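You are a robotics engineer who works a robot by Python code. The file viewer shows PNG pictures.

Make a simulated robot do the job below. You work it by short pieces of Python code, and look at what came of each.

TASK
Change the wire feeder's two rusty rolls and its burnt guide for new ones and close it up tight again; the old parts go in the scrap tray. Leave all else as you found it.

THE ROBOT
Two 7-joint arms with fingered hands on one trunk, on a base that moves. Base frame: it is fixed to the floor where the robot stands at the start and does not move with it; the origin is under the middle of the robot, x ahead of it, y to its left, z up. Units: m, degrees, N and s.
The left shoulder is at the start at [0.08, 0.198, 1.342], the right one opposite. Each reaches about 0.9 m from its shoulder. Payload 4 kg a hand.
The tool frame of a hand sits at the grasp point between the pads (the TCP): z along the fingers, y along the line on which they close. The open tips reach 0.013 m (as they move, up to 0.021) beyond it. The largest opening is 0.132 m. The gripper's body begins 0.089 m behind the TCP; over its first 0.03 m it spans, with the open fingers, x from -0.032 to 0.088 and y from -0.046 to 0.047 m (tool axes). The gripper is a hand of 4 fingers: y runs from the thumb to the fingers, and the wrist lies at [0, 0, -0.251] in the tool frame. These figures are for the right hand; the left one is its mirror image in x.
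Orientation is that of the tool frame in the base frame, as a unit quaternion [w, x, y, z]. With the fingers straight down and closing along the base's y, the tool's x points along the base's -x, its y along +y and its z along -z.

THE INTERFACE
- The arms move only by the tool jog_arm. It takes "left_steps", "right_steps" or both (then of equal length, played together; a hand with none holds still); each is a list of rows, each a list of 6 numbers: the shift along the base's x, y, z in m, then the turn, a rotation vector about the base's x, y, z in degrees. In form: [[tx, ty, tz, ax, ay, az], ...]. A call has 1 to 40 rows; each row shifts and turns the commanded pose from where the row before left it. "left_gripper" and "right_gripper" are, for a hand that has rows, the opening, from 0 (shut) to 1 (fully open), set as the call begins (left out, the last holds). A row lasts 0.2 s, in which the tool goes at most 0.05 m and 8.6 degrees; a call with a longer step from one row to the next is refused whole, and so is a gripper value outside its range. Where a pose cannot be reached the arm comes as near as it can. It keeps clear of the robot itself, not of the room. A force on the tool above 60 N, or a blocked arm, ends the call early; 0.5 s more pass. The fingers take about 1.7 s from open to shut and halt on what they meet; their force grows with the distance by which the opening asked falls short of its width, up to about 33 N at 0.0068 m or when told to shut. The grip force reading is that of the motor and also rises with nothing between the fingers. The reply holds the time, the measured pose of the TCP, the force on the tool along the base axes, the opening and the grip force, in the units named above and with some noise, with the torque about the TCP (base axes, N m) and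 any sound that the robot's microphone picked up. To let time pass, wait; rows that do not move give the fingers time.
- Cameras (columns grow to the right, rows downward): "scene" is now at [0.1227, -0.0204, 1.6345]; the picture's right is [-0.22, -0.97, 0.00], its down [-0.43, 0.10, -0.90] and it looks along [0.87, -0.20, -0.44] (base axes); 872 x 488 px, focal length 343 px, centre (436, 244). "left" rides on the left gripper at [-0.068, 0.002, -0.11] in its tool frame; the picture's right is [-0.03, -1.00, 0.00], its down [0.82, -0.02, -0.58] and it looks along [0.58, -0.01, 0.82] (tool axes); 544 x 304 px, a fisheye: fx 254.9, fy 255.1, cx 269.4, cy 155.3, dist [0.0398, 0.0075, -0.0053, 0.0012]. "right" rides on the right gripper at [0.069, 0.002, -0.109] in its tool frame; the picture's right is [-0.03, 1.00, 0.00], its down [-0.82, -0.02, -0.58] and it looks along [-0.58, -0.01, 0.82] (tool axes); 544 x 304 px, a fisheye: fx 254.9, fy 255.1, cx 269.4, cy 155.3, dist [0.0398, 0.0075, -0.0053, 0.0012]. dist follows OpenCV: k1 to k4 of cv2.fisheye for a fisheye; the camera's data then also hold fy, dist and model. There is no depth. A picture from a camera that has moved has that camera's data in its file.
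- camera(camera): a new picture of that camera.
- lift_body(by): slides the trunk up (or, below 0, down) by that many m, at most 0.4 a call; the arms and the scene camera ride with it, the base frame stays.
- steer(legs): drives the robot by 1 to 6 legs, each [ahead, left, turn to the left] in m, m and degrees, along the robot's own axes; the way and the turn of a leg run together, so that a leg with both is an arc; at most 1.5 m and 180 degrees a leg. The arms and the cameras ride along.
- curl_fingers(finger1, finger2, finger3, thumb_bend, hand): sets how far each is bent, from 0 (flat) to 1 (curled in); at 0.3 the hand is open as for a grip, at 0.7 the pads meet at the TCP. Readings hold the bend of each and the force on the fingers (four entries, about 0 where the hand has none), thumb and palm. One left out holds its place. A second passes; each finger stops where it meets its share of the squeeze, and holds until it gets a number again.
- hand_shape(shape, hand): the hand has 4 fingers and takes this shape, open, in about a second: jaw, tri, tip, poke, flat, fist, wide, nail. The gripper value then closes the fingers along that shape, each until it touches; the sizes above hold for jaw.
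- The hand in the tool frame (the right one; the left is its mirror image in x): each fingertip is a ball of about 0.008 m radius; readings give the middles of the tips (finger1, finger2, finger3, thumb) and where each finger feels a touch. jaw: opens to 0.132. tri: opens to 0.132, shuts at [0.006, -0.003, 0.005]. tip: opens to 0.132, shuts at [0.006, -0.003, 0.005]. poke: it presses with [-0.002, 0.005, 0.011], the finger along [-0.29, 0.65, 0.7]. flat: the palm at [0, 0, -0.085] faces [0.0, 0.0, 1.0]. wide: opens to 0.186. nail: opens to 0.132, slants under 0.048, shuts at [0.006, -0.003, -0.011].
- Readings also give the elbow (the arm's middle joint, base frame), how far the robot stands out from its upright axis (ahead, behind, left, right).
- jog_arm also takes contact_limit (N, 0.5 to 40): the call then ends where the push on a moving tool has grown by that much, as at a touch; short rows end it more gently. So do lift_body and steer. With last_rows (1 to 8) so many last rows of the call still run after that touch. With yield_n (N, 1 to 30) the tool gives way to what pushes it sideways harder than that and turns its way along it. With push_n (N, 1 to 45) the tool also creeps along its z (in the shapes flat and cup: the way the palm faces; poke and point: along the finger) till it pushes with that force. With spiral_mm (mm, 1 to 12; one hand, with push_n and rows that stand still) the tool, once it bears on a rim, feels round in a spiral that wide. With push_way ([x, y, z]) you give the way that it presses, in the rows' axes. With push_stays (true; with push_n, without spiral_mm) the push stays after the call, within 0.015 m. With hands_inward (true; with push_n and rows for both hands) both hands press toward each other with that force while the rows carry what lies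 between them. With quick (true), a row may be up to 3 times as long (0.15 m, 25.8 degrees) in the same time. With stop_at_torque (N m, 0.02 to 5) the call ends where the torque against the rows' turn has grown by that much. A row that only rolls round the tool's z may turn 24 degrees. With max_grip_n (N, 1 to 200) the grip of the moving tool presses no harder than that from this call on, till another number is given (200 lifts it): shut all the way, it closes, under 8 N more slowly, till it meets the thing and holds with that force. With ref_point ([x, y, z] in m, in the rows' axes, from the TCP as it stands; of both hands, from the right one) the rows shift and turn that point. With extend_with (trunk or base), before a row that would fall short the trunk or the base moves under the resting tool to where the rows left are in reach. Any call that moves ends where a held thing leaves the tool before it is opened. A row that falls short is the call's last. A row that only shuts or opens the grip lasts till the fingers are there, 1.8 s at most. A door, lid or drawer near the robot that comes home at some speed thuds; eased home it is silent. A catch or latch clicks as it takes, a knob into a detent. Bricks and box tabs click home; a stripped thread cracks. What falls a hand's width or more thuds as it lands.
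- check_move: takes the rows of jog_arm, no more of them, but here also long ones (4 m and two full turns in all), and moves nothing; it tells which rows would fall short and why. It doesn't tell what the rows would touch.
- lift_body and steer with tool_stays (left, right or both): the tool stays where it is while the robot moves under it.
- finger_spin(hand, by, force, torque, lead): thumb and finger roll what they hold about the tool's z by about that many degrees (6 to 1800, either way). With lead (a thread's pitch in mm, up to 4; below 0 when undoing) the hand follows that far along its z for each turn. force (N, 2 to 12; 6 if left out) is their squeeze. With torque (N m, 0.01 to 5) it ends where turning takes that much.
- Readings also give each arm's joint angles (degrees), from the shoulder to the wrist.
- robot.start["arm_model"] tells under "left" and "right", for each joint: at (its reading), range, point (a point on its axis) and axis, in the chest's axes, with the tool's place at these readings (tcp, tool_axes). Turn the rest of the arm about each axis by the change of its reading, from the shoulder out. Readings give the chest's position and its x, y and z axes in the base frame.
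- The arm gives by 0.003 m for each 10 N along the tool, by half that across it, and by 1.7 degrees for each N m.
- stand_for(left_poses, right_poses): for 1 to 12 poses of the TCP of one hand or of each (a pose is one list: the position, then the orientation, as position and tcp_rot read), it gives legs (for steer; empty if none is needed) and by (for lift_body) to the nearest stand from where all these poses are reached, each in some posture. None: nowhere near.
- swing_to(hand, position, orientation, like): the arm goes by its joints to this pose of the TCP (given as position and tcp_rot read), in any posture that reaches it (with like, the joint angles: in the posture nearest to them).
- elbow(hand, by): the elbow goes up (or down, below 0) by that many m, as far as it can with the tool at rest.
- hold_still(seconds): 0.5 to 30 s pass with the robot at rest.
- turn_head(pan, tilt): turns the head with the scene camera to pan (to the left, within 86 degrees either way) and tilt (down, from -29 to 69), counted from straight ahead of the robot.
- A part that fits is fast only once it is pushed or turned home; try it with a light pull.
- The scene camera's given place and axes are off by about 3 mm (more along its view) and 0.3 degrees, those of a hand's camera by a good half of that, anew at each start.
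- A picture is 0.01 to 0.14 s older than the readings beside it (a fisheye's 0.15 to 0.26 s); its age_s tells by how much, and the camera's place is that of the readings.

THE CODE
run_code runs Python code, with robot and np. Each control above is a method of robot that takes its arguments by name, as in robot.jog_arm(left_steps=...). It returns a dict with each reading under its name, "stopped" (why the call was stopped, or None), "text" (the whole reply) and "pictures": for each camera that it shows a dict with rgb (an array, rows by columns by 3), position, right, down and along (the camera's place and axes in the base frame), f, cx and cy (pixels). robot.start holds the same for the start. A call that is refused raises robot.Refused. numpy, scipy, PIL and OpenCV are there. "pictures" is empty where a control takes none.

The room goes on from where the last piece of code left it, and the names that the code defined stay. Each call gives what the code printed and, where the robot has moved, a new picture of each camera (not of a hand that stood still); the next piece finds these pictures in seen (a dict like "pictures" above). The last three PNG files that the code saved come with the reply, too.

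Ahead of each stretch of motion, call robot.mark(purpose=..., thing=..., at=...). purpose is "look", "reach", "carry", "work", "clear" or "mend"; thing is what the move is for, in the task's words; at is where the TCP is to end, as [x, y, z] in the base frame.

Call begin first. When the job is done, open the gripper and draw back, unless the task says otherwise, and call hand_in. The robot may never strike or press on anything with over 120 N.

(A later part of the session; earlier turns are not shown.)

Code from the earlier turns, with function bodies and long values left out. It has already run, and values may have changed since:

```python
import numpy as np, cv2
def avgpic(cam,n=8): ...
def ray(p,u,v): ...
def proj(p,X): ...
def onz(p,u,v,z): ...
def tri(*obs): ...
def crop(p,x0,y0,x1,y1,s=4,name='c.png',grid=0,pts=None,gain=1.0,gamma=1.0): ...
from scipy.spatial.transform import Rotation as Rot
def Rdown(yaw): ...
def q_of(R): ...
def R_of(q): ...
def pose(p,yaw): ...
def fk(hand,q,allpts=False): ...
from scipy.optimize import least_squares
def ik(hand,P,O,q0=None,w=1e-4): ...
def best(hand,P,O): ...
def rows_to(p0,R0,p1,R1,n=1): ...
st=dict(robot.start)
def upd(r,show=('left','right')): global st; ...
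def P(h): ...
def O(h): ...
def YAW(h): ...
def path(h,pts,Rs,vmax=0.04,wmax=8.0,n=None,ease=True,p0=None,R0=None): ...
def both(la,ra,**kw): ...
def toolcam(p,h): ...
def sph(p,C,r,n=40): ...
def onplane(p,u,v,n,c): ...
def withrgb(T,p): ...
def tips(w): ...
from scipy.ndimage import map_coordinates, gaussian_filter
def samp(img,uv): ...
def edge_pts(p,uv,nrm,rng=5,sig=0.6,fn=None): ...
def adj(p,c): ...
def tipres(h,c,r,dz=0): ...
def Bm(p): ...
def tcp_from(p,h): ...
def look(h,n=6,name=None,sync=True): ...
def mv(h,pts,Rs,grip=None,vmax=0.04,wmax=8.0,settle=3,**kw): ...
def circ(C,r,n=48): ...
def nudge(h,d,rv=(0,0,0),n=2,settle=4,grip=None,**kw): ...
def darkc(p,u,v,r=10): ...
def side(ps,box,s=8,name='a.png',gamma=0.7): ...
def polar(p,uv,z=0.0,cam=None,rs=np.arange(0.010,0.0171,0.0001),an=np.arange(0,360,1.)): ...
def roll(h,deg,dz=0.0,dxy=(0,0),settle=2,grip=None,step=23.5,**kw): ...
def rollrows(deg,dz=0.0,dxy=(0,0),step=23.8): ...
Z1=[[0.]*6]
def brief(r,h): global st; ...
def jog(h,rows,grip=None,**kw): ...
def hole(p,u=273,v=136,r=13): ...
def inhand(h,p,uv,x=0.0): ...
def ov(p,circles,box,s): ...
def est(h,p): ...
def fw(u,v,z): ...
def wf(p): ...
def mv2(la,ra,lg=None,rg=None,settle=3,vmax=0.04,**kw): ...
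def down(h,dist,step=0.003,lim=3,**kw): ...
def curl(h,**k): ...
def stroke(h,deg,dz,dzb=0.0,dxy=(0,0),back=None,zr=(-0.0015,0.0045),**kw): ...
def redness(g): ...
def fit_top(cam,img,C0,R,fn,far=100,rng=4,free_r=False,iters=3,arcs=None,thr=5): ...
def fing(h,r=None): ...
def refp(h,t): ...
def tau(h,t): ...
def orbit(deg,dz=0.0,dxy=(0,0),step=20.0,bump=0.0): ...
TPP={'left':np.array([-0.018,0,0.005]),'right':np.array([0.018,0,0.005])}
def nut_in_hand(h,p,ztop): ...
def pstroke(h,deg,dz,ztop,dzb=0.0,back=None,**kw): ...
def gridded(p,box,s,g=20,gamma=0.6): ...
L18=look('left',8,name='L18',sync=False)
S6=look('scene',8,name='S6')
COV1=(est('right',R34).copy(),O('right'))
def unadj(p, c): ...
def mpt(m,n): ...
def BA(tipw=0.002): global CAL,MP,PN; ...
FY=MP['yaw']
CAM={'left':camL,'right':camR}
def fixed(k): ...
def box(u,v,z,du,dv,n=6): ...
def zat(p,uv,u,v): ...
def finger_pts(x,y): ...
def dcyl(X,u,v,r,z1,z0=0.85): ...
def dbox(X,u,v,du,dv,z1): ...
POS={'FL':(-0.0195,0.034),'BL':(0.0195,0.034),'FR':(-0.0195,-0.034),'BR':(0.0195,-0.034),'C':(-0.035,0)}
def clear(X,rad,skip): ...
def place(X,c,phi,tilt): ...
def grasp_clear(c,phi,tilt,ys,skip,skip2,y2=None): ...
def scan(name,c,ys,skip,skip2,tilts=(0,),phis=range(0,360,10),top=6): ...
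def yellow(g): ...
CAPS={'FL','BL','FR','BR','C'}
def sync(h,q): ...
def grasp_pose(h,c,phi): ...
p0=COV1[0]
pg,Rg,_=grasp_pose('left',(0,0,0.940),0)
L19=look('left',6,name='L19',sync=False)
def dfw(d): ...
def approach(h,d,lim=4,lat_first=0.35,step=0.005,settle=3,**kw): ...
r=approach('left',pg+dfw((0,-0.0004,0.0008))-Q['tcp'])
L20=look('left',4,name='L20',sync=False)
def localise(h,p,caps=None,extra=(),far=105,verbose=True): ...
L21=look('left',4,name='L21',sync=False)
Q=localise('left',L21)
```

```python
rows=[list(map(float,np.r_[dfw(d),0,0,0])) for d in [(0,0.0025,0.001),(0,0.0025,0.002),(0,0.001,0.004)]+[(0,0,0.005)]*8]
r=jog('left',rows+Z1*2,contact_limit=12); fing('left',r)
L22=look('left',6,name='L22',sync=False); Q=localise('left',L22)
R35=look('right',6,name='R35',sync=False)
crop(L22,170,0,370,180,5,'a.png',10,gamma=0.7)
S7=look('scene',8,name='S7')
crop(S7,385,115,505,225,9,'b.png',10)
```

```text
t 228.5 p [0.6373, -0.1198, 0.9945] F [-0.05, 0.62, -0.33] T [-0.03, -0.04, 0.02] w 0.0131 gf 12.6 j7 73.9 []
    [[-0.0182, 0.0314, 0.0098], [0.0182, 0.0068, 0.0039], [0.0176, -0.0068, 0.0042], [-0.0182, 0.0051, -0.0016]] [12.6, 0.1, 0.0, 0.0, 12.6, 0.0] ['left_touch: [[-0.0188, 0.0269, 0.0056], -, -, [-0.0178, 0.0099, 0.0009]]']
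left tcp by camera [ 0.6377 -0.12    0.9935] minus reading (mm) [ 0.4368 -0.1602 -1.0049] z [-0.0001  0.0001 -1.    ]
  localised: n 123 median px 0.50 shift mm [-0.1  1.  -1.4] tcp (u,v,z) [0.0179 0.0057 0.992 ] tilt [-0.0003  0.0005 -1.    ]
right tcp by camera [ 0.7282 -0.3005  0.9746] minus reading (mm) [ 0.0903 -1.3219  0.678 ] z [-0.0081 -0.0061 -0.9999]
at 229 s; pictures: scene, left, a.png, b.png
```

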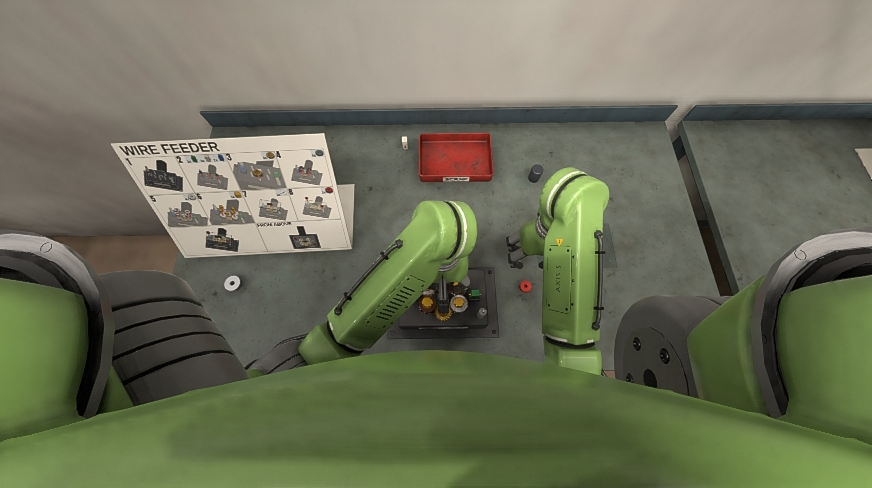

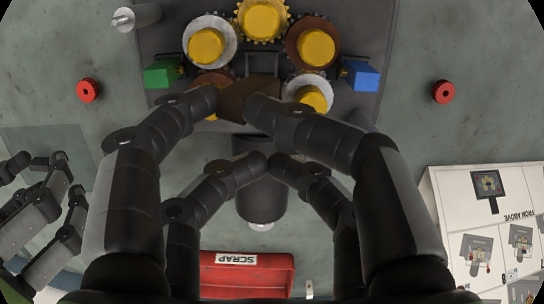

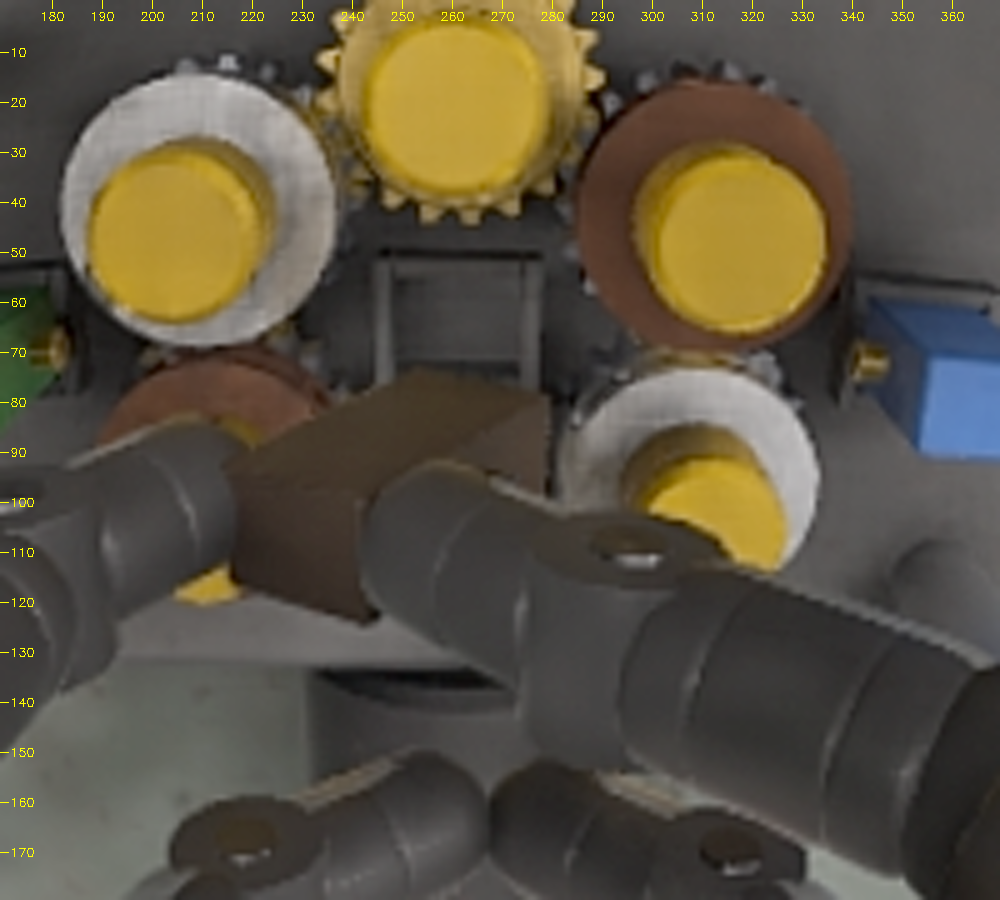

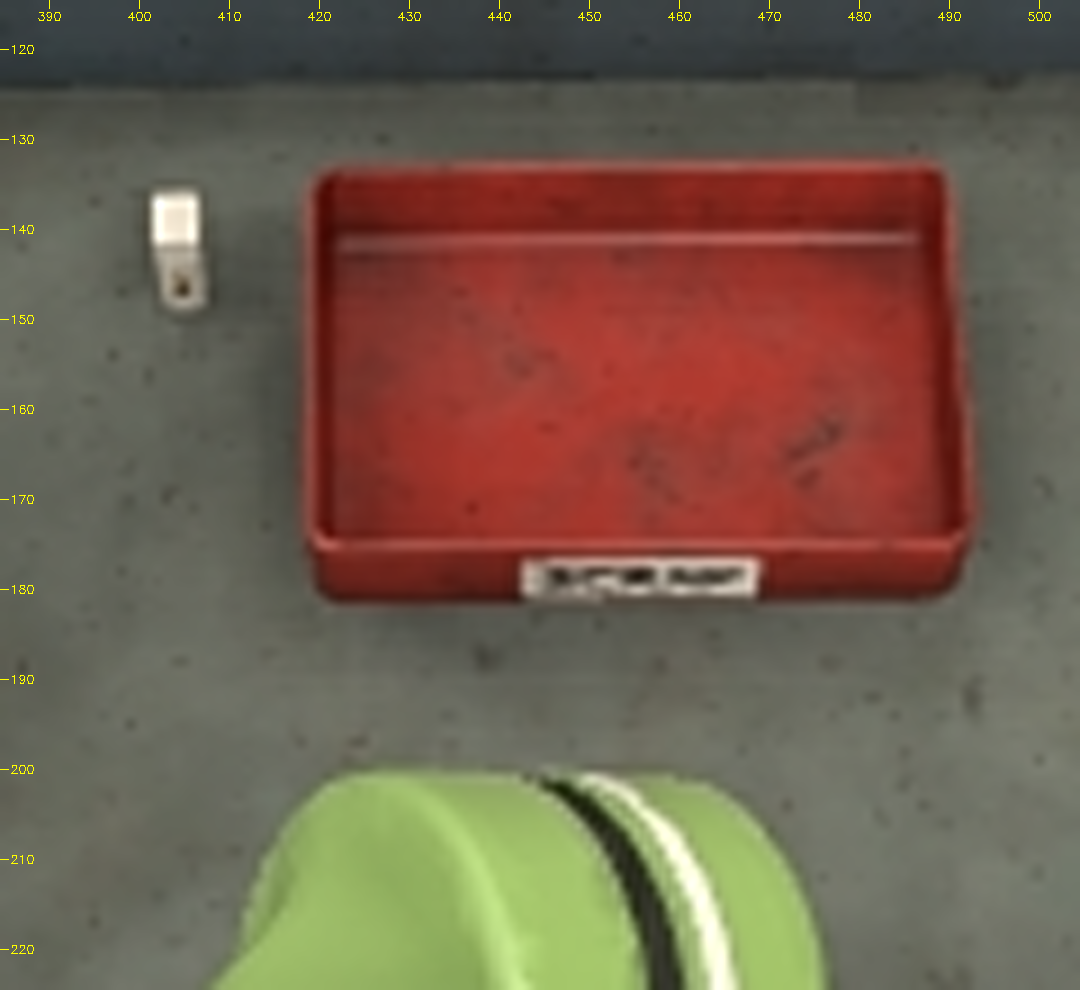

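```python
ZT=0.850
nb=wf(onz(S7,455,181.2,ZT)); print('near bottom',nb)
def z_at_u(p,uv,u):
    o,d=ray(p,*uv); n=dfw((1,0,0)); t=(fw(u,0,0)-o)@n/(d@n); return wf(o+t*d)
rim=z_at_u(S7,(455,175.3),nb[0]); print('rim',rim)
print([wf(onz(S7,u,v,rim[2])) for u,v in [(418.3,175.3),(492.8,175),(418.7,133),(490.3,132)]])
print('guide top',[wf(onz(S7,u,v,ZT+0.035)) for u,v in [(401.3,135.8),(406.7,135.8),(401.3,141.7),(406.7,141.7)]],'foot',wf(onz(S7,404.8,149,ZT)))
print('rollA',wf(onz(S6,440.7,207.5,ZT+0.012)),'rollB',wf(onz(S7,232.5,283,ZT+0.012)))
print('motor',[wf(onz(S6,u,v,0.88)) for u,v in [(428.5,225),(453.5,225)]])
def lean(R,deg,toward):
    """tip the fingers toward the horizontal direction (feeder frame angle) by deg"""
    a=np.radians(FY+toward); ax=np.array([np.sin(a),-np.cos(a),0]); return Rot.from_rotvec(ax*np.radians(deg))*R
sync('left',Q)
for ln in (10,15,20,25):
    Rt=lean(Rg,ln,-15); tip=fw(0.385,-0.005,0.895)
    rows=path('left',[fw(0.15,0.005,1.0),fw(0.34,0.0,0.96),tip-Rt.apply(TPP['left'])],[lean(Rg,ln*0.4,-15),Rt,Rt])
    print(ln,Rt.apply([0,0,1]),robot.check_move(left_steps=rows)['text'].split('\n')[0])
```

```text
near bottom [ 0.3345 -0.0421  0.85  ]
rim [ 0.3345 -0.0405  0.8799]
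[array([0.3357, 0.0578, 0.8799]), array([ 0.3341, -0.1418,  0.8799]), array([0.4743, 0.0575, 0.8799]), array([ 0.4751, -0.1448,  0.8799])]
guide top [array([0.4612, 0.1058, 0.885 ]), array([0.461 , 0.0907, 0.885 ]), array([0.4413, 0.1053, 0.885 ]), array([0.4411, 0.0904, 0.885 ])] foot [0.4428 0.0987 0.85  ]
rollA [0.2408 0.0007 0.862 ] rollB [0.0499 0.5074 0.862 ]
motor [array([0.1837, 0.0318, 0.88  ]), array([ 0.1831, -0.0297,  0.88  ])]
10 [ 0.1732 -0.0123 -0.9848] every row is in reach
15 [ 0.2582 -0.0183 -0.9659] every row is in reach
20 [ 0.3412 -0.0242 -0.9397] every row is in reach
25 [ 0.4216 -0.0299 -0.9063] every row is in reach
at 229 s; pictures: scene
```

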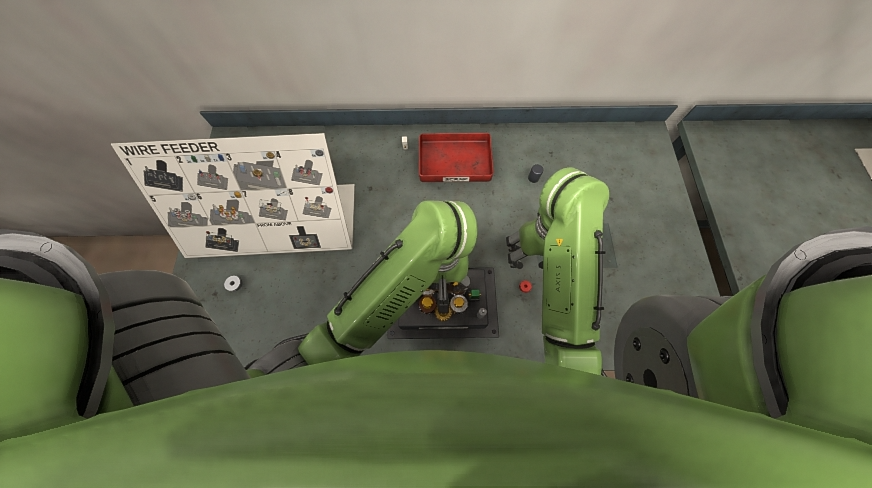

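```python
est('right',R35)
Rt=lean(Rg,14,-15); tip=fw(0.385,-0.01,0.895); pt=tip-Rt.apply(TPP['left'])
pc,Rc,_=grasp_pose('right',(*POS['BR'],0.9415),0)
robot.mark(purpose="carry",thing="burnt guide",at=list(map(float,pt)))
a=path('left',[fw(0.15,0.005,1.0),fw(0.35,0.0,0.965),pt],[lean(Rg,6,-15),Rt,Rt],vmax=0.03)
b=Z1*6+path('right',[fw(0.055,-0.12,0.987),pc+[0,0,0.034]],[Rc,Rc],n=len(a)-6)
print(len(a),len(b),robot.check_move(left_steps=a,right_steps=b)['text'].split('\n')[0])
r=robot.jog_arm(left_steps=a+Z1,right_steps=b+Z1,right_gripper=0.23); brief(r,'left'); brief(r,'right'); fing('left',r)
r=down('left',0.018,lim=2.5); fing('left',r)
L23=look('left',6,name='L23',sync=False)
R36=look('right',6,name='R36',sync=False); Q=localise('right',R36); print('target',wf(pc))
crop(L23,130,0,544,220,3,'a.png',20,gamma=0.7)
```

```text
16 16 every row is in reach
t 232.8 p [1.0172, -0.0622, 0.9048] F [-0.4, -0.2, 0.3] T [0.01, 0.04, 0.0] w 0.0135 gf 13.3 j7 88.1 []
t 232.8 p [0.6634, -0.154, 0.9808] F [-0.4, -0.1, -0.5] T [-0.05, 0.01, -0.01] w 0.0301 gf 0.0 j7 62.5 []
    [[-0.0179, 0.0308, 0.0108], [0.0182, 0.0068, 0.0039], [0.0176, -0.0068, 0.0042], [-0.0179, 0.0067, -0.0018]] [13.3, 0.1, 0.0, 0.0, 13.2, 0.0] ['left_touch: [[-0.018, 0.0281, 0.006], -, -, [-0.0186, 0.0109, -0.0001]]']
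t 234.9 p [1.0157, -0.0631, 0.8936] F [-0.2, 0.2, 0.3] T [0.0, -0.01, 0.0] w 0.0136 gf 12.8 j7 89.1 ["stopped in row 6 (left hand): the force on the tool changed by as much as was asked; the commanded pose now lies on the row's line, as far along as the tool got"]
    [[-0.0183, 0.0322, 0.01], [0.0182, 0.0068, 0.0039], [0.0176, -0.0068, 0.0042], [-0.0178, 0.0068, -0.0026]] [12.9, 0.1, 0.0, 0.1, 12.8, 0.0] ['left_touch: [[-0.0176, 0.0279, 0.0058], -, -, [-0.0183, 0.0099, 0.0006]]']
left tcp by camera [ 1.0161 -0.0617  0.8921] minus reading (mm) [ 0.4171  1.3794 -1.4971] z [ 0.2383 -0.0206 -0.971 ]
right tcp by camera [ 0.6642 -0.1543  0.9815] minus reading (mm) [ 0.8331  0.5832 -0.7253] z [-0.0022  0.0031 -1.    ]
  localised: n 158 median px 0.34 shift mm [-1.1 -0.3 -0.1] tcp (u,v,z) [ 0.0362 -0.0342  0.9814] tilt [-0.0031  0.0032 -1.    ]
target [ 0.0375 -0.034   0.9465]
at 235 s; pictures: scene, right, left, a.png
```

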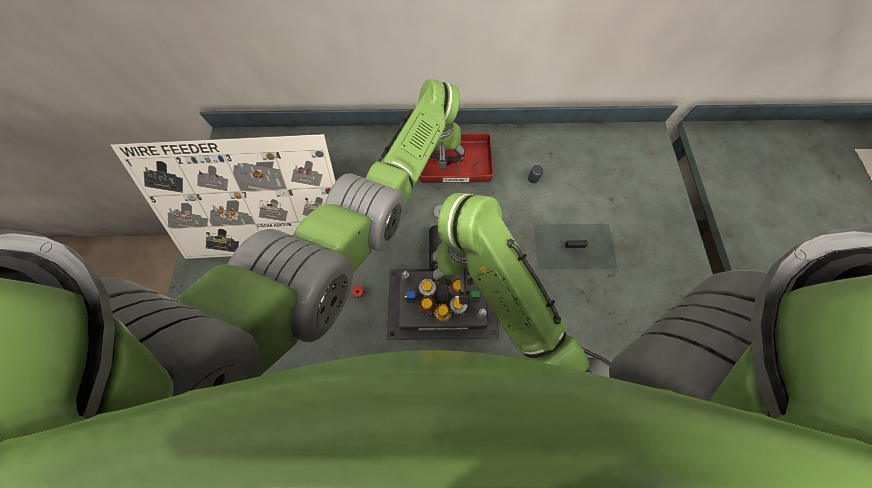

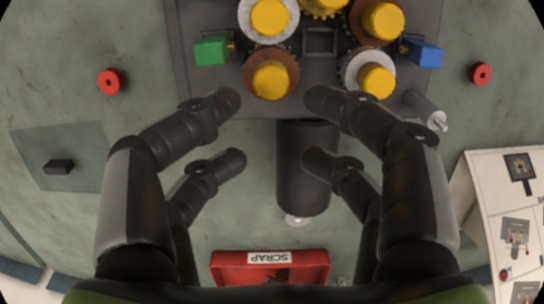

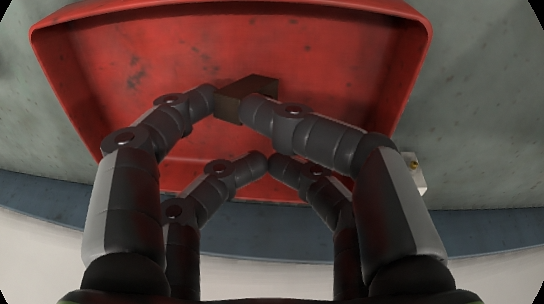

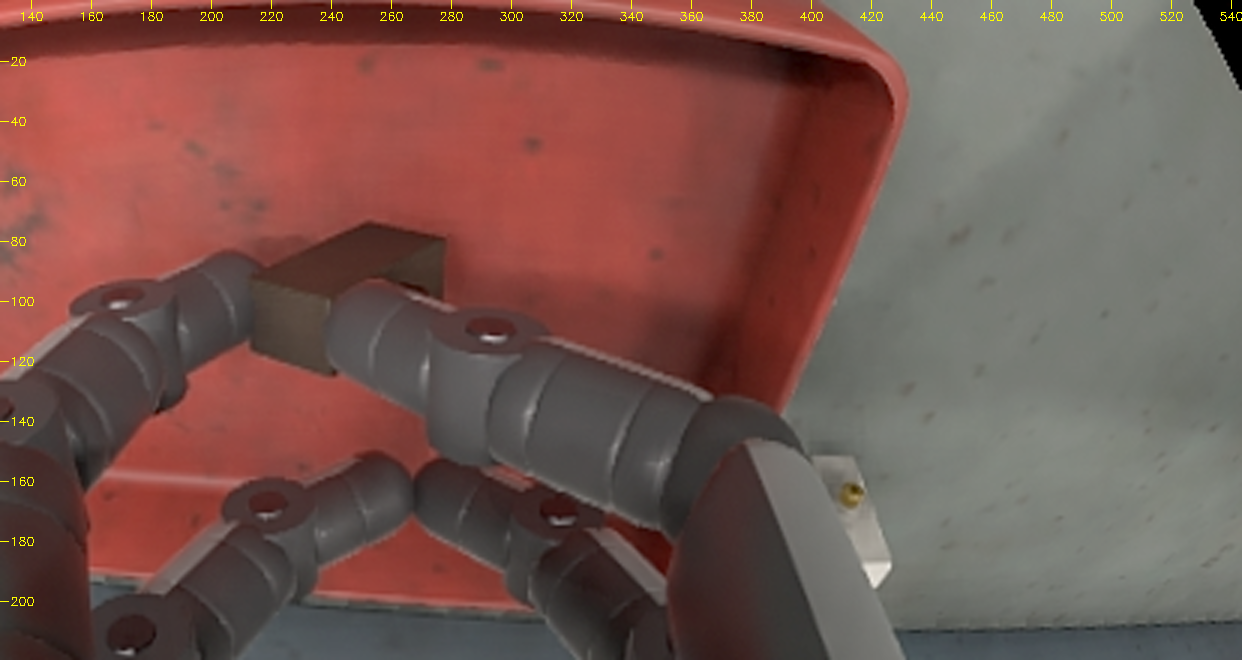

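```python
robot.mark(purpose="clear",thing="burnt guide",at=list(map(float,fw(0.03,0.16,0.99))))
r=jog('left',Z1,grip=0.5); fing('left',r)
est('left',L23); sync('right',Q); p0=P('left')
pf,Rf,_=grasp_pose('left',(*POS['FL'],0.9415),32)
a=path('left',[p0+dfw((-0.012,0,0.05)),fw(0.25,0.06,0.985),fw(0.03,0.16,0.99)],[O('left'),lean(Rdown(205),6,-15),Rf],vmax=0.035)
b=path('right',[pc+[0,0,0.018],pc+[0,0,0.003]],[Rc,Rc],n=9); b=b+Z1*(len(a)-len(b))
robot.mark(purpose="reach",thing="cap of the back right roll",at=list(map(float,pc)))
print(len(a),len(b),robot.check_move(left_steps=a,right_steps=b)['text'].split('\n')[0])
r=robot.jog_arm(left_steps=a+Z1*2,right_steps=b+Z1*2,left_gripper=0.23); brief(r,'left'); brief(r,'right')
R37=look('right',6,name='R37',sync=False); Q=localise('right',R37); print('target',wf(pc))
crop(R37,170,0,400,200,5,'a.png',10,gamma=0.7,pts=Q['E'])
```

```text
t 237.3 p [1.0156, -0.0627, 0.8944] F [0.1, 0.12, 0.17] T [-0.02, 0.01, 0.0] w 0.0655 gf 0.2 j7 89.1 []
    [[-0.0175, 0.0408, 0.0049], [0.0179, 0.0412, 0.0047], [0.0184, -0.0401, 0.0044], [-0.0188, -0.0418, 0.0058]] [0.1, 0.1, 0.1, 0.0, 0.0, 0.0] []
15 15 every row is in reach
t 241.7 p [0.6206, 0.0345, 0.9894] F [-0.13, -0.18, -0.09] T [-0.01, 0.02, -0.02] w 0.0299 gf 0.0 j7 74.5 []
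t 241.7 p [0.6627, -0.1524, 0.9513] F [0.02, 0.0, -0.09] T [0.0, -0.02, 0.01] w 0.0301 gf 0.0 j7 69.3 []
right tcp by camera [ 0.6632 -0.1529  0.9496] minus reading (mm) [ 0.5341 -0.5124 -1.7348] z [-0.0024  0.0032 -1.    ]
  localised: n 158 median px 0.36 shift mm [-0.5 -1.   0.1] tcp (u,v,z) [ 0.036  -0.0334  0.9497] tilt [-0.0022  0.0026 -1.    ]
target [ 0.0375 -0.034   0.9465]
at 242 s; pictures: scene, right, left, a.png
```

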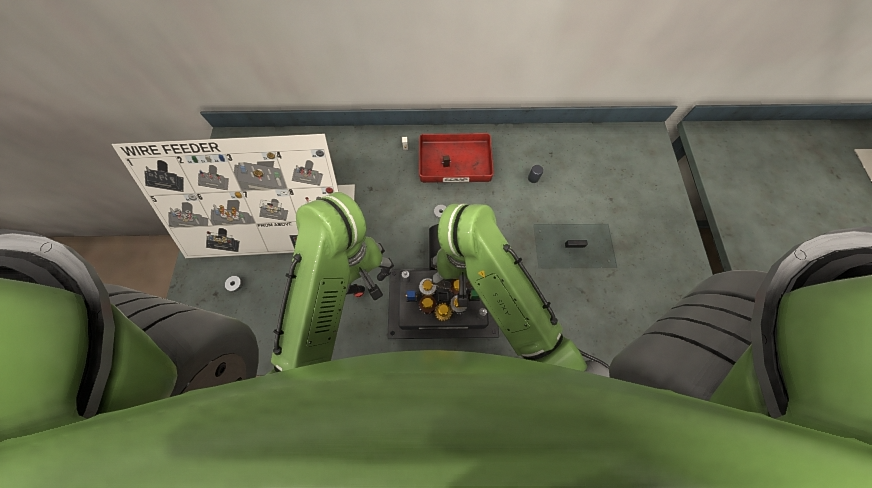

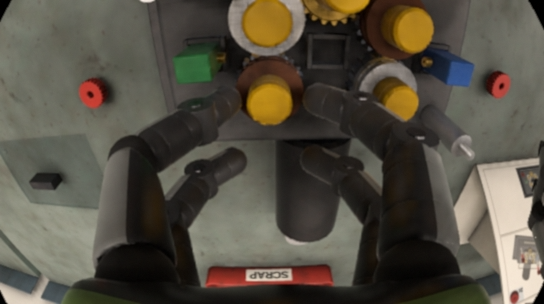

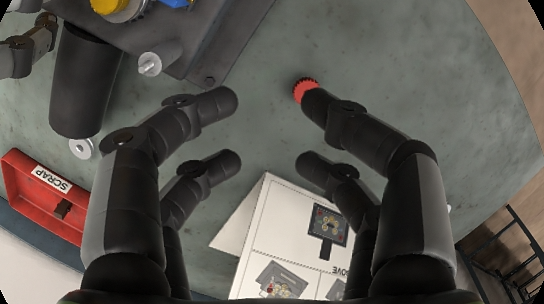

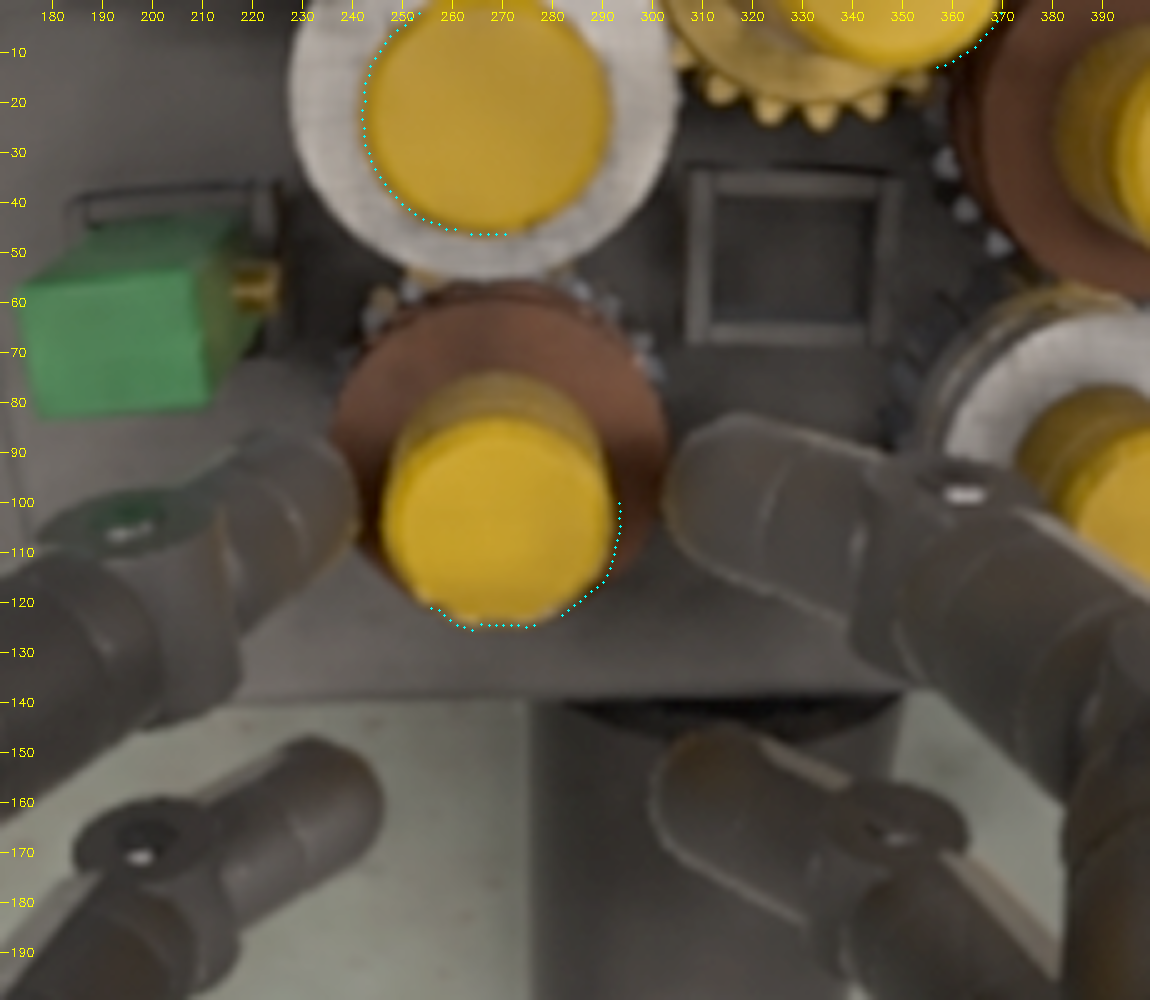

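```python
d=pc+dfw((0,-0.0003,-0.0003))-Q['tcp']
jog('right',[list(map(float,np.r_[d/2,0,0,0]))]*2+Z1)
r=jog('right',Z1*6,grip=0.0,max_grip_n=22); fing('right',r)
R38=look('right',6,name='R38',sync=False); Q=localise('right',R38); CAPBR_SEAT=Q
robot.mark(purpose="work",thing="cap of the back right roll",at=list(map(float,pc+[0,0,0.03])))
r=jog('right',[[0,0,0.001,0,0,0]]*4+Z1*2,contact_limit=20); fing('right',r)
R39=look('right',6,name='R39',sync=False); Q=localise('right',R39,CAPS-{'BR'})
side([R38,R39],(215,45,325,145),7)
```

```text
t 243.1 p [0.6655, -0.1543, 0.9475] F [0.8, 0.1, -0.7] T [0.01, -0.01, -0.01] w 0.0301 gf 0.1 j7 69.4 []
t 245.1 p [0.6656, -0.1546, 0.9471] F [0.23, -0.32, 0.38] T [-0.04, -0.03, 0.02] w 0.0121 gf 22.0 j7 69.5 []
    [[0.0179, 0.0159, 0.0047], [-0.0177, 0.0054, 0.0029], [-0.0183, -0.0047, 0.0024], [0.017, -0.0147, 0.0041]] [18.8, 0.0, 0.0, 0.0, 19.5, 0.1] ['right_touch: [[0.0183, 0.0105, 0.0046], -, -, [0.0178, -0.0114, 0.0044]]']
right tcp by camera [ 0.6656 -0.155   0.9468] minus reading (mm) [ 0.0018 -0.4424 -0.2961] z [-0.0016  0.0017 -1.    ]
  localised: n 166 median px 0.44 shift mm [-1.   0.1 -0.4] tcp (u,v,z) [ 0.0376 -0.0349  0.9464] tilt [-0.0021  0.0016 -1.    ]
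t 246.4 p [0.6646, -0.1545, 0.9516] F [0.17, -0.34, -0.21] T [0.01, 0.0, 0.0] w 0.012 gf 22.0 j7 68.8 ['heard: pop']
    [[0.0179, 0.0159, 0.0047], [-0.0177, 0.0054, 0.0029], [-0.0183, -0.0047, 0.0024], [0.017, -0.0147, 0.0041]] [19.4, 0.1, 0.0, 0.1, 19.4, 0.0] ['right_touch: [[0.0191, 0.0121, 0.0048], -, -, [0.018, -0.0101, 0.0051]]']
right tcp by camera [ 0.6659 -0.1544  0.9506] minus reading (mm) [ 1.3277  0.0821 -1.0048] z [-0.0005  0.0031 -1.    ]
  localised: n 131 median px 0.33 shift mm [-0.5 -0.4 -0.1] tcp (u,v,z) [ 0.0384 -0.0349  0.9505] tilt [-0.0009  0.0024 -1.    ]
at 246 s; pictures: scene, right, a.png
```

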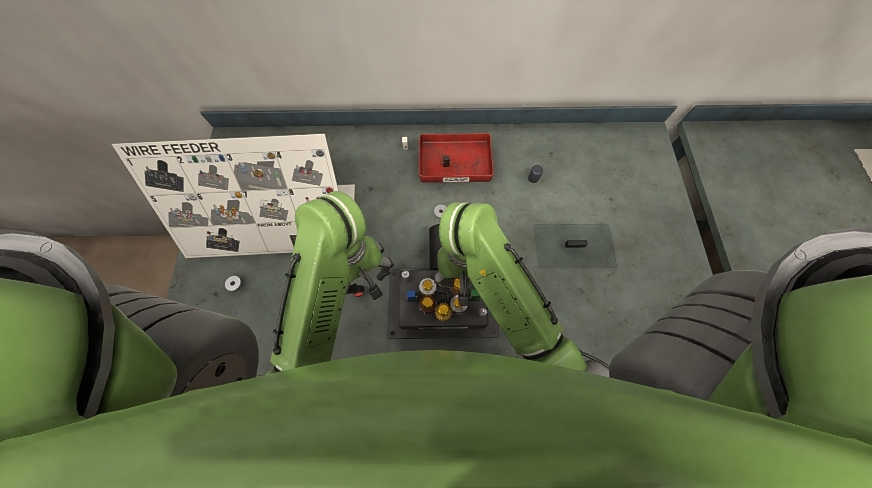

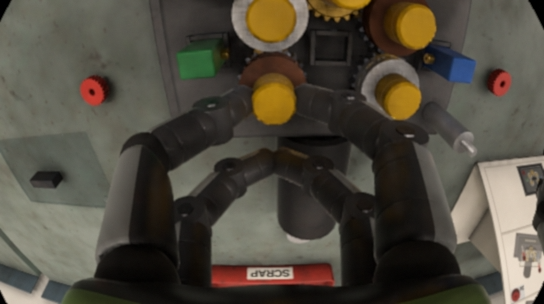

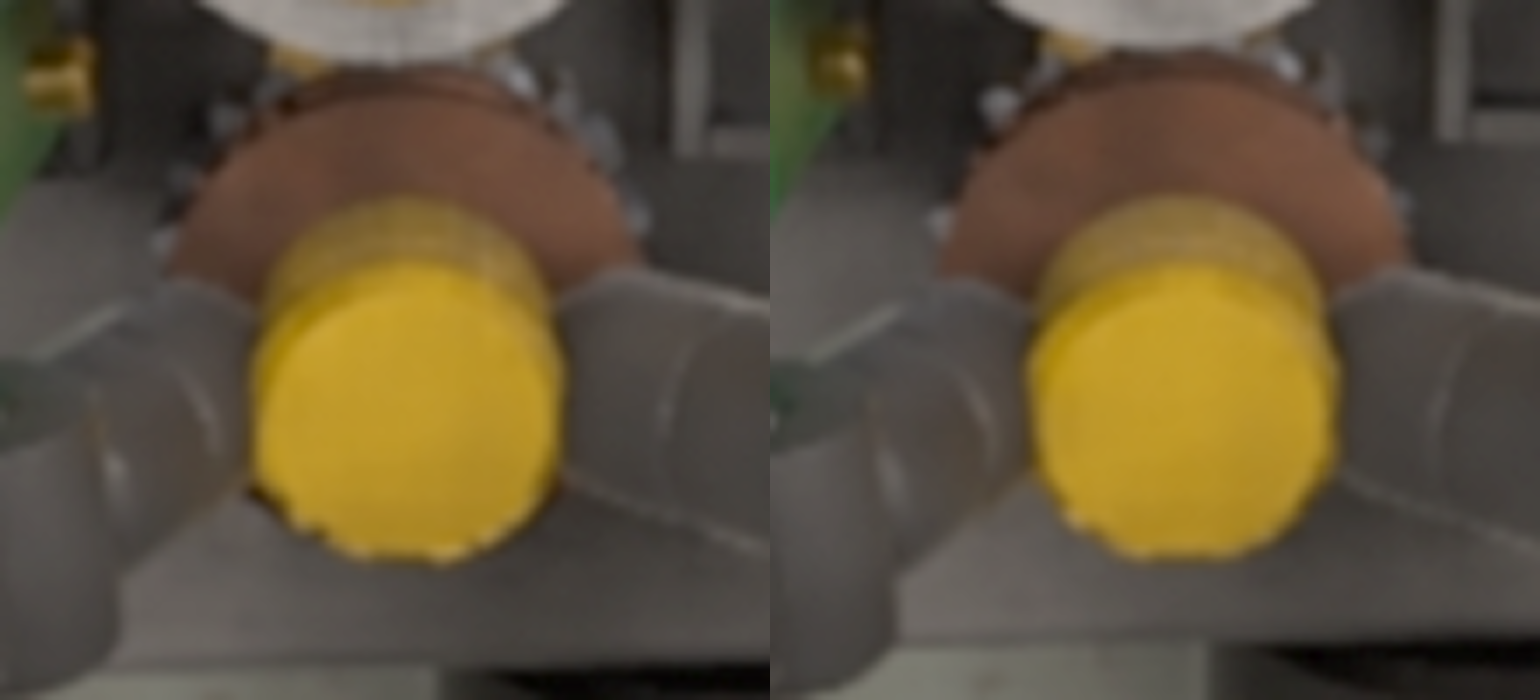

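```python
def scan2(name,c,ys,skip,skip2,tilts,phis,y2=None,top=5):
    R=[(min(a[0],b[0]),phi,t,a,b) for t in tilts for phi in phis for a,b in [grasp_clear(c,phi,t,ys,skip,skip2,y2)]]
    R.sort(reverse=True,key=lambda r:r[0])
    print(name,[(phi,t,round(a[0]*1000,1),a[1],round(b[0]*1000,1),b[1]) for m,phi,t,a,b in R[:top]])
g={'guide','tubeguide'}
scan2('capFL',(*POS['FL'],0.942),(0.016,0.022),g|{'capFL','pinFL','rollFL'},g,(0,),range(0,360,3))
scan2('capFL',(*POS['FL'],0.942),(0.016,0.022),g|{'capFL','pinFL','rollFL'},g,(10,20,30),range(0,360,5),top=8)
g={'guide','tubeguide','capFL','capBR'}
scan2('rollFL',(*POS['FL'],0.927),(0.0245,0.029),g|{'rollFL','gearFL'},g,(-10,0,10),range(170,200,2))
scan2('rollFL',(*POS['FL'],0.927),(0.0245,0.029),g|{'rollFL','gearFL'},g,(25,35,45,55),range(0,360,5),top=8)
# four fingers round the roll
def four(c,phi,ys,skip):
    return min(clear(place(X-[0.0,0,0],c,phi,0),rad,skip) for x in (-0.018,0.018) for y in ys for s in (1,-1) for X,rad in [finger_pts(x,s*y)])
R=sorted([(four((*POS['FL'],0.927),phi,(0.018,0.0235),g|{'rollFL','gearFL'}),phi) for phi in range(0,180,3)],reverse=True); print('four',[(p,round(a[0]*1000,1),a[1]) for a,p in R[:6]])
```

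```text
capFL [(123, 0, 1.8, 'capC', 1.3, 'blue'), (126, 0, 0.4, 'capC', 3.3, 'blue'), (120, 0, 1.7, 'capBL', -0.5, 'blue'), (183, 0, -0.5, 'capC', 0.8, 'capC'), (129, 0, -1.0, 'capC', 5.4, 'blue')]
capFL [(55, 30, 4.6, 'rollBL', 4.7, 'capBL'), (25, 30, 4.9, 'capC', 4.5, 'capBL'), (30, 30, 7.2, 'capC', 4.5, 'capBL'), (35, 30, 9.3, 'rollBL', 4.5, 'capBL'), (40, 30, 7.9, 'rollBL', 4.5, 'capBL'), (45, 30, 6.6, 'rollBL', 4.5, 'capBL'), (50, 30, 5.5, 'rollBL', 4.5, 'capBL'), (195, 30, 5.9, 'capC', 4.5, 'capC')]
rollFL [(184, 0, -0.9, 'capC', -1.5, 'capC'), (182, 0, -2.1, 'capC', -0.3, 'capC'), (180, 10, -2.6, 'capC', -2.2, 'capC'), (186, 0, 0.2, 'capC', -2.6, 'capC'), (182, 10, -1.5, 'capC', -3.2, 'capC')]
rollFL [(210, 55, 1.9, 'rollBL', 1.0, 'capC'), (205, 55, 0.0, 'blue', 1.0, 'capC'), (215, 55, -0.9, 'rollBL', 1.0, 'capC'), (50, 55, -1.9, 'rollBL', 1.0, 'capBL'), (200, 55, -3.0, 'blue', 1.0, 'capC'), (20, 45, -2.8, 'capC', -3.0, 'capBL'), (30, 45, -3.0, 'capFR', -3.0, 'capBL'), (35, 45, -1.6, 'capFR', -3.0, 'capBL')]
four [(90, -5.1, 'rollBL'), (93, -6.5, 'rollBL'), (87, -6.5, 'rollBL'), (162, -7.8, 'blue'), (96, -8.1, 'rollBL'), (84, -8.1, 'rollBL')]
at 246 s; pictures: none, as the robot has not moved
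```

```python
sync('right',Q); CAPS.discard('BR'); p0=P('right')
CBR=fw(0.085,-0.18,0.875); pk=CBR-Rc.apply(TPP['right'])
robot.mark(purpose="carry",thing="cap of the back right roll",at=list(map(float,pk)))
L24=look('left',2,sync=False); est('left',L24)
TB=np.array([0.018,0,0.005]); Rf2=Rdown(FY+123); pf2=fw(*POS['FL'],0.9428)-Rf2.apply(TB); print(wf(pf2))
b=path('right',[p0+[0,0,0.012],p0+[0,0,0.026],fw(0.075,-0.11,0.98),fw(0.10,-0.175,0.93),pk],[Rc]*5,vmax=0.02)
a=Z1*4+path('left',[fw(-0.02,0.08,0.99),pf2+[0,0,0.034]],[Rdown(160),Rf2],n=len(b)-4)
print(len(a),len(b),robot.check_move(left_steps=a,right_steps=b)['text'].split('\n')[0])
r=robot.jog_arm(left_steps=a+Z1,right_steps=b+Z1,left_gripper=0.215); brief(r,'left'); brief(r,'right')
r=down('right',0.021,lim=2.5); fing('right',r)
R40=look('right',6,name='R40',sync=False)
L25=look('left',6,name='L25',sync=False); Q=localise('left',L25); print('target',wf(pf2))
crop(L25,130,60,420,280,4,'a.png',10,gamma=0.7,pts=Q['E'])
side([R39,R40],(215,45,325,145),6,'b.png')
```

```text
left tcp by camera [0.6211 0.0355 0.9918] minus reading (mm) [ 1.1536 -0.2582 -0.4011] z [ 0.0011  0.0009 -1.    ]
[-0.0293  0.0491  0.9478]
Traceback (most recent call last):
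  File "code84", line 9, in <module>
    print(len(a),len(b),robot.check_move(left_steps=a,right_steps=b)['text'].split('\n')[0])
                        ~~~~~~~~~~~~~~~~^^^^^^^^^^^^^^^^^^^^^^^^^^^^
Refused: give rows for one hand, or as many for the one as for the other
at 246 s; pictures: none, as the robot has not moved
```

```python
def pad(a,b,settle=1):
    N=max(len(a),len(b))+settle; return a+Z1*(N-len(a)),b+Z1*(N-len(b))
def go2(a,b,settle=1,lg=None,rg=None,**kw):
    a,b=pad(a,b,settle); c=robot.check_move(left_steps=a,right_steps=b)['text']
    if not c.startswith('every row'): print(c); raise RuntimeError('not in reach')
    k=dict(left_steps=a,right_steps=b)
    if lg is not None: k['left_gripper']=float(lg)
    if rg is not None: k['right_gripper']=float(rg)
    r=robot.jog_arm(**k,**kw); brief(r,'left'); brief(r,'right'); return r
print(len(a),len(b))
go2(a,b,lg=0.215)
r=down('right',0.021,lim=2.5); fing('right',r)
R40=look('right',6,name='R40',sync=False)
L25=look('left',6,name='L25',sync=False); Q=localise('left',L25); print('target',wf(pf2))
crop(L25,130,60,420,280,4,'a.png',10,gamma=0.7,pts=Q['E'])
side([R39,R40],(215,45,325,145),6,'b.png')
```

```text
17 15
t 250.9 p [0.5827, -0.0862, 0.9786] F [-0.5, 0.2, 0.2] T [-0.02, -0.01, 0.0] w 0.0281 gf 0.1 j7 26.8 []
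t 250.9 p [0.7569, -0.2856, 0.88] F [0.2, 0.4, 0.3] T [-0.01, -0.04, 0.0] w 0.012 gf 22.9 j7 47.1 []
t 252.9 p [0.7574, -0.2839, 0.8645] F [-0.6, -0.3, 0.7] T [-0.02, 0.02, -0.02] w 0.0122 gf 22.3 j7 49.4 ["stopped in row 7 (right hand): the force on the tool changed by as much as was asked; the commanded pose now lies on the row's line, as far along as the tool got"]
    [[0.0179, 0.0159, 0.0047], [-0.0177, 0.0054, 0.0029], [-0.0183, -0.0047, 0.0024], [0.0179, -0.0145, 0.0038]] [21.0, 0.1, 0.1, 0.0, 20.9, 0.1] ['right_touch: [[0.0192, 0.0109, 0.0042], -, -, [0.0179, -0.01, 0.0028]]']
right tcp by camera [ 0.7575 -0.2836  0.8634] minus reading (mm) [ 0.0963  0.3241 -1.0782] z [ 0.0009 -0.003  -1.    ]
left tcp by camera [ 0.5834 -0.0868  0.9783] minus reading (mm) [ 0.7416 -0.5231 -0.4246] z [ 0.0024 -0.0012 -1.    ]
  localised: n 90 median px 0.31 shift mm [-1.   0.3 -1.7] tcp (u,v,z) [-0.0301  0.0479  0.9765] tilt [ 0.001   0.0001 -1.    ]
target [-0.0293  0.0491  0.9478]
at 253 s; pictures: scene, right, left, a.png, b.png
```

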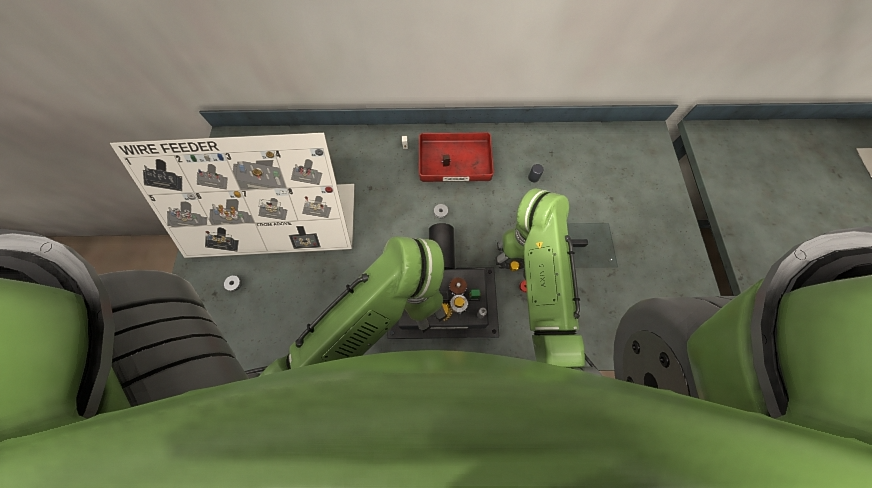

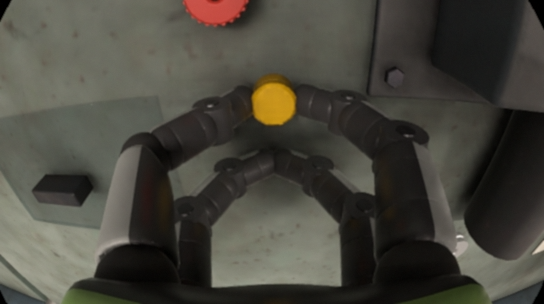

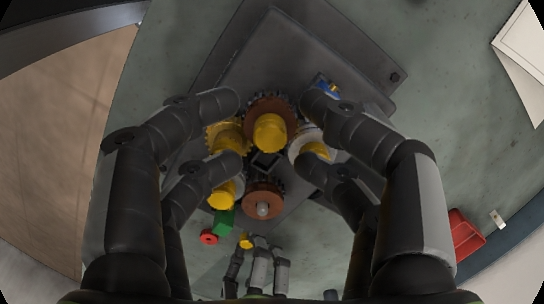

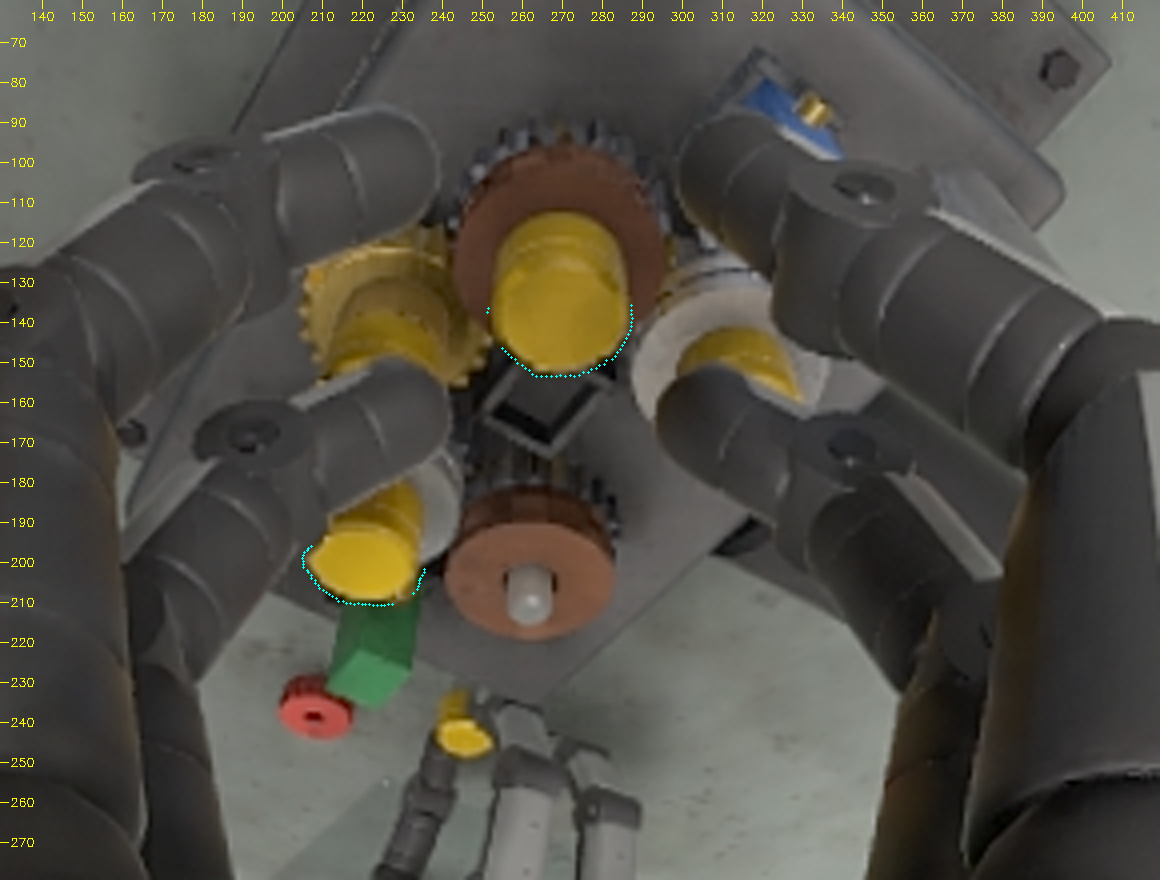

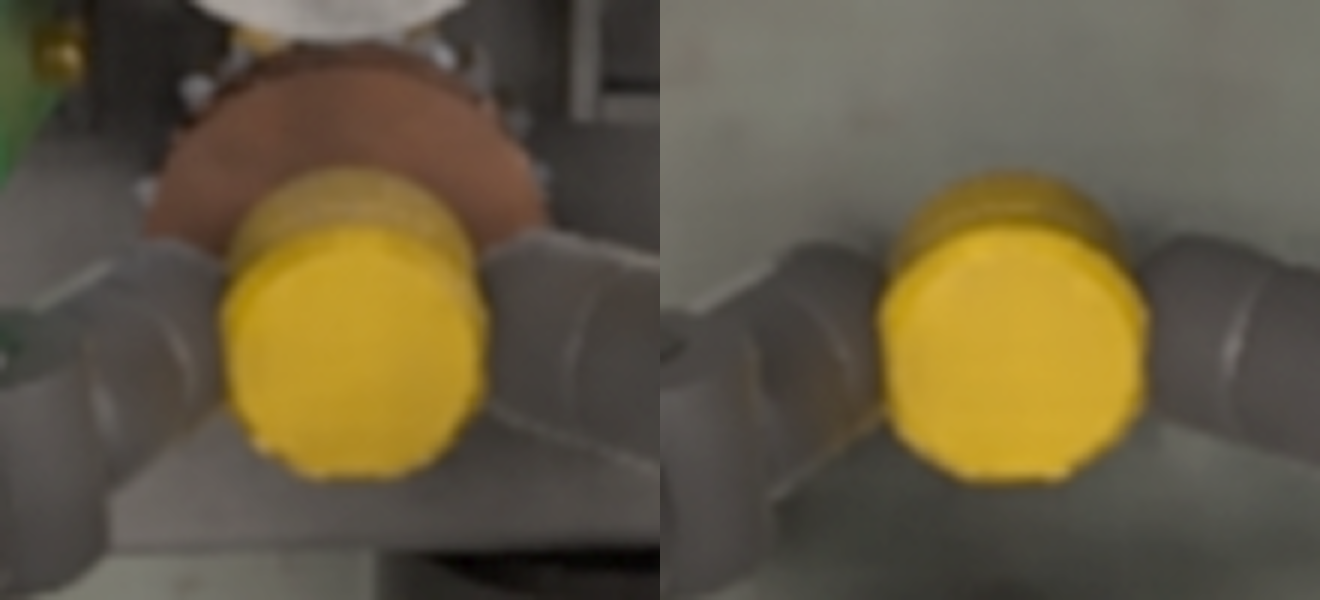

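```python
robot.mark(purpose="clear",thing="cap of the back right roll",at=list(map(float,fw(0.06,-0.17,0.98))))
r=jog('right',Z1,grip=0.27); R41=look('right',4,name='R41',sync=False); est('right',R41); p0=P('right'); CBR_POSE=p0.copy()
sync('left',Q)
robot.mark(purpose="reach",thing="cap of the front left roll",at=list(map(float,pf2)))
a=path('left',[pf2+[0,0,0.022],pf2+[0,0,0.016]],[Rf2,Rf2],vmax=0.004)
b=path('right',[p0+[0,0,0.04],fw(0.07,-0.17,0.98)],[Rc,Rdown(FY+5)],vmax=0.03)
go2(a,b,settle=2,rg=0.34)
L26=look('left',4,name='L26',sync=False); Q=localise('left',L26); print('target',wf(pf2))
r=approach('left',pf2-Q['tcp'],lim=3,step=0.004); fing('left',r)
L27=look('left',4,name='L27',sync=False); Q=localise('left',L27); print('target',wf(pf2))
crop(L27,160,70,380,240,5,'a.png',10,gamma=0.7,pts=Q['E'])
```

```text
t 254.4 p [0.7574, -0.2836, 0.865] F [-0.15, -0.02, 1.16] T [0.06, 0.04, -0.04] w 0.036 gf 0.1 j7 49.4 []
right tcp by camera [ 0.7575 -0.2833  0.8639] minus reading (mm) [ 0.0644  0.3119 -1.1271] z [ 0.0016 -0.0021 -1.    ]
t 256.4 p [0.5839, -0.084, 0.9656] F [0.03, 0.41, -0.21] T [0.0, -0.01, 0.02] w 0.0281 gf 0.1 j7 28.5 []
t 256.4 p [0.7229, -0.2835, 0.9796] F [-0.56, -0.07, 0.43] T [0.0, 0.0, 0.04] w 0.0446 gf 0.2 j7 27.1 []
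left tcp by camera [ 0.5843 -0.0844  0.966 ] minus reading (mm) [ 0.4148 -0.4162  0.448 ] z [ 0.0016 -0.0035 -1.    ]
  localised: n 126 median px 0.34 shift mm [-1.1  0.3 -1.9] tcp (u,v,z) [-0.0289  0.0501  0.9641] tilt [ 0.0004 -0.0018 -1.    ]
target [-0.0293  0.0491  0.9478]
t 258.2 p [0.5827, -0.0871, 0.95] F [0.0, -0.1, -0.05] T [0.0, 0.02, 0.01] w 0.0281 gf 0.0 j7 31.6 []
    [[-0.0189, 0.0216, 0.005], [0.0181, 0.0216, 0.0055], [0.0185, -0.0222, 0.005], [-0.0187, -0.0221, 0.0044]] [0.1, 0.0, 0.0, 0.0, 0.0, 0.0] []
left tcp by camera [ 0.5834 -0.0881  0.9486] minus reading (mm) [ 0.7367 -0.9743 -1.3943] z [-0.0002 -0.0024 -1.    ]
  localised: n 134 median px 0.39 shift mm [ 0.4  1.9 -0.5] tcp (u,v,z) [-0.0287  0.048   0.9482] tilt [-0.    -0.001 -1.   ]
target [-0.0293  0.0491  0.9478]
at 258 s; pictures: scene, right, left, a.png
```

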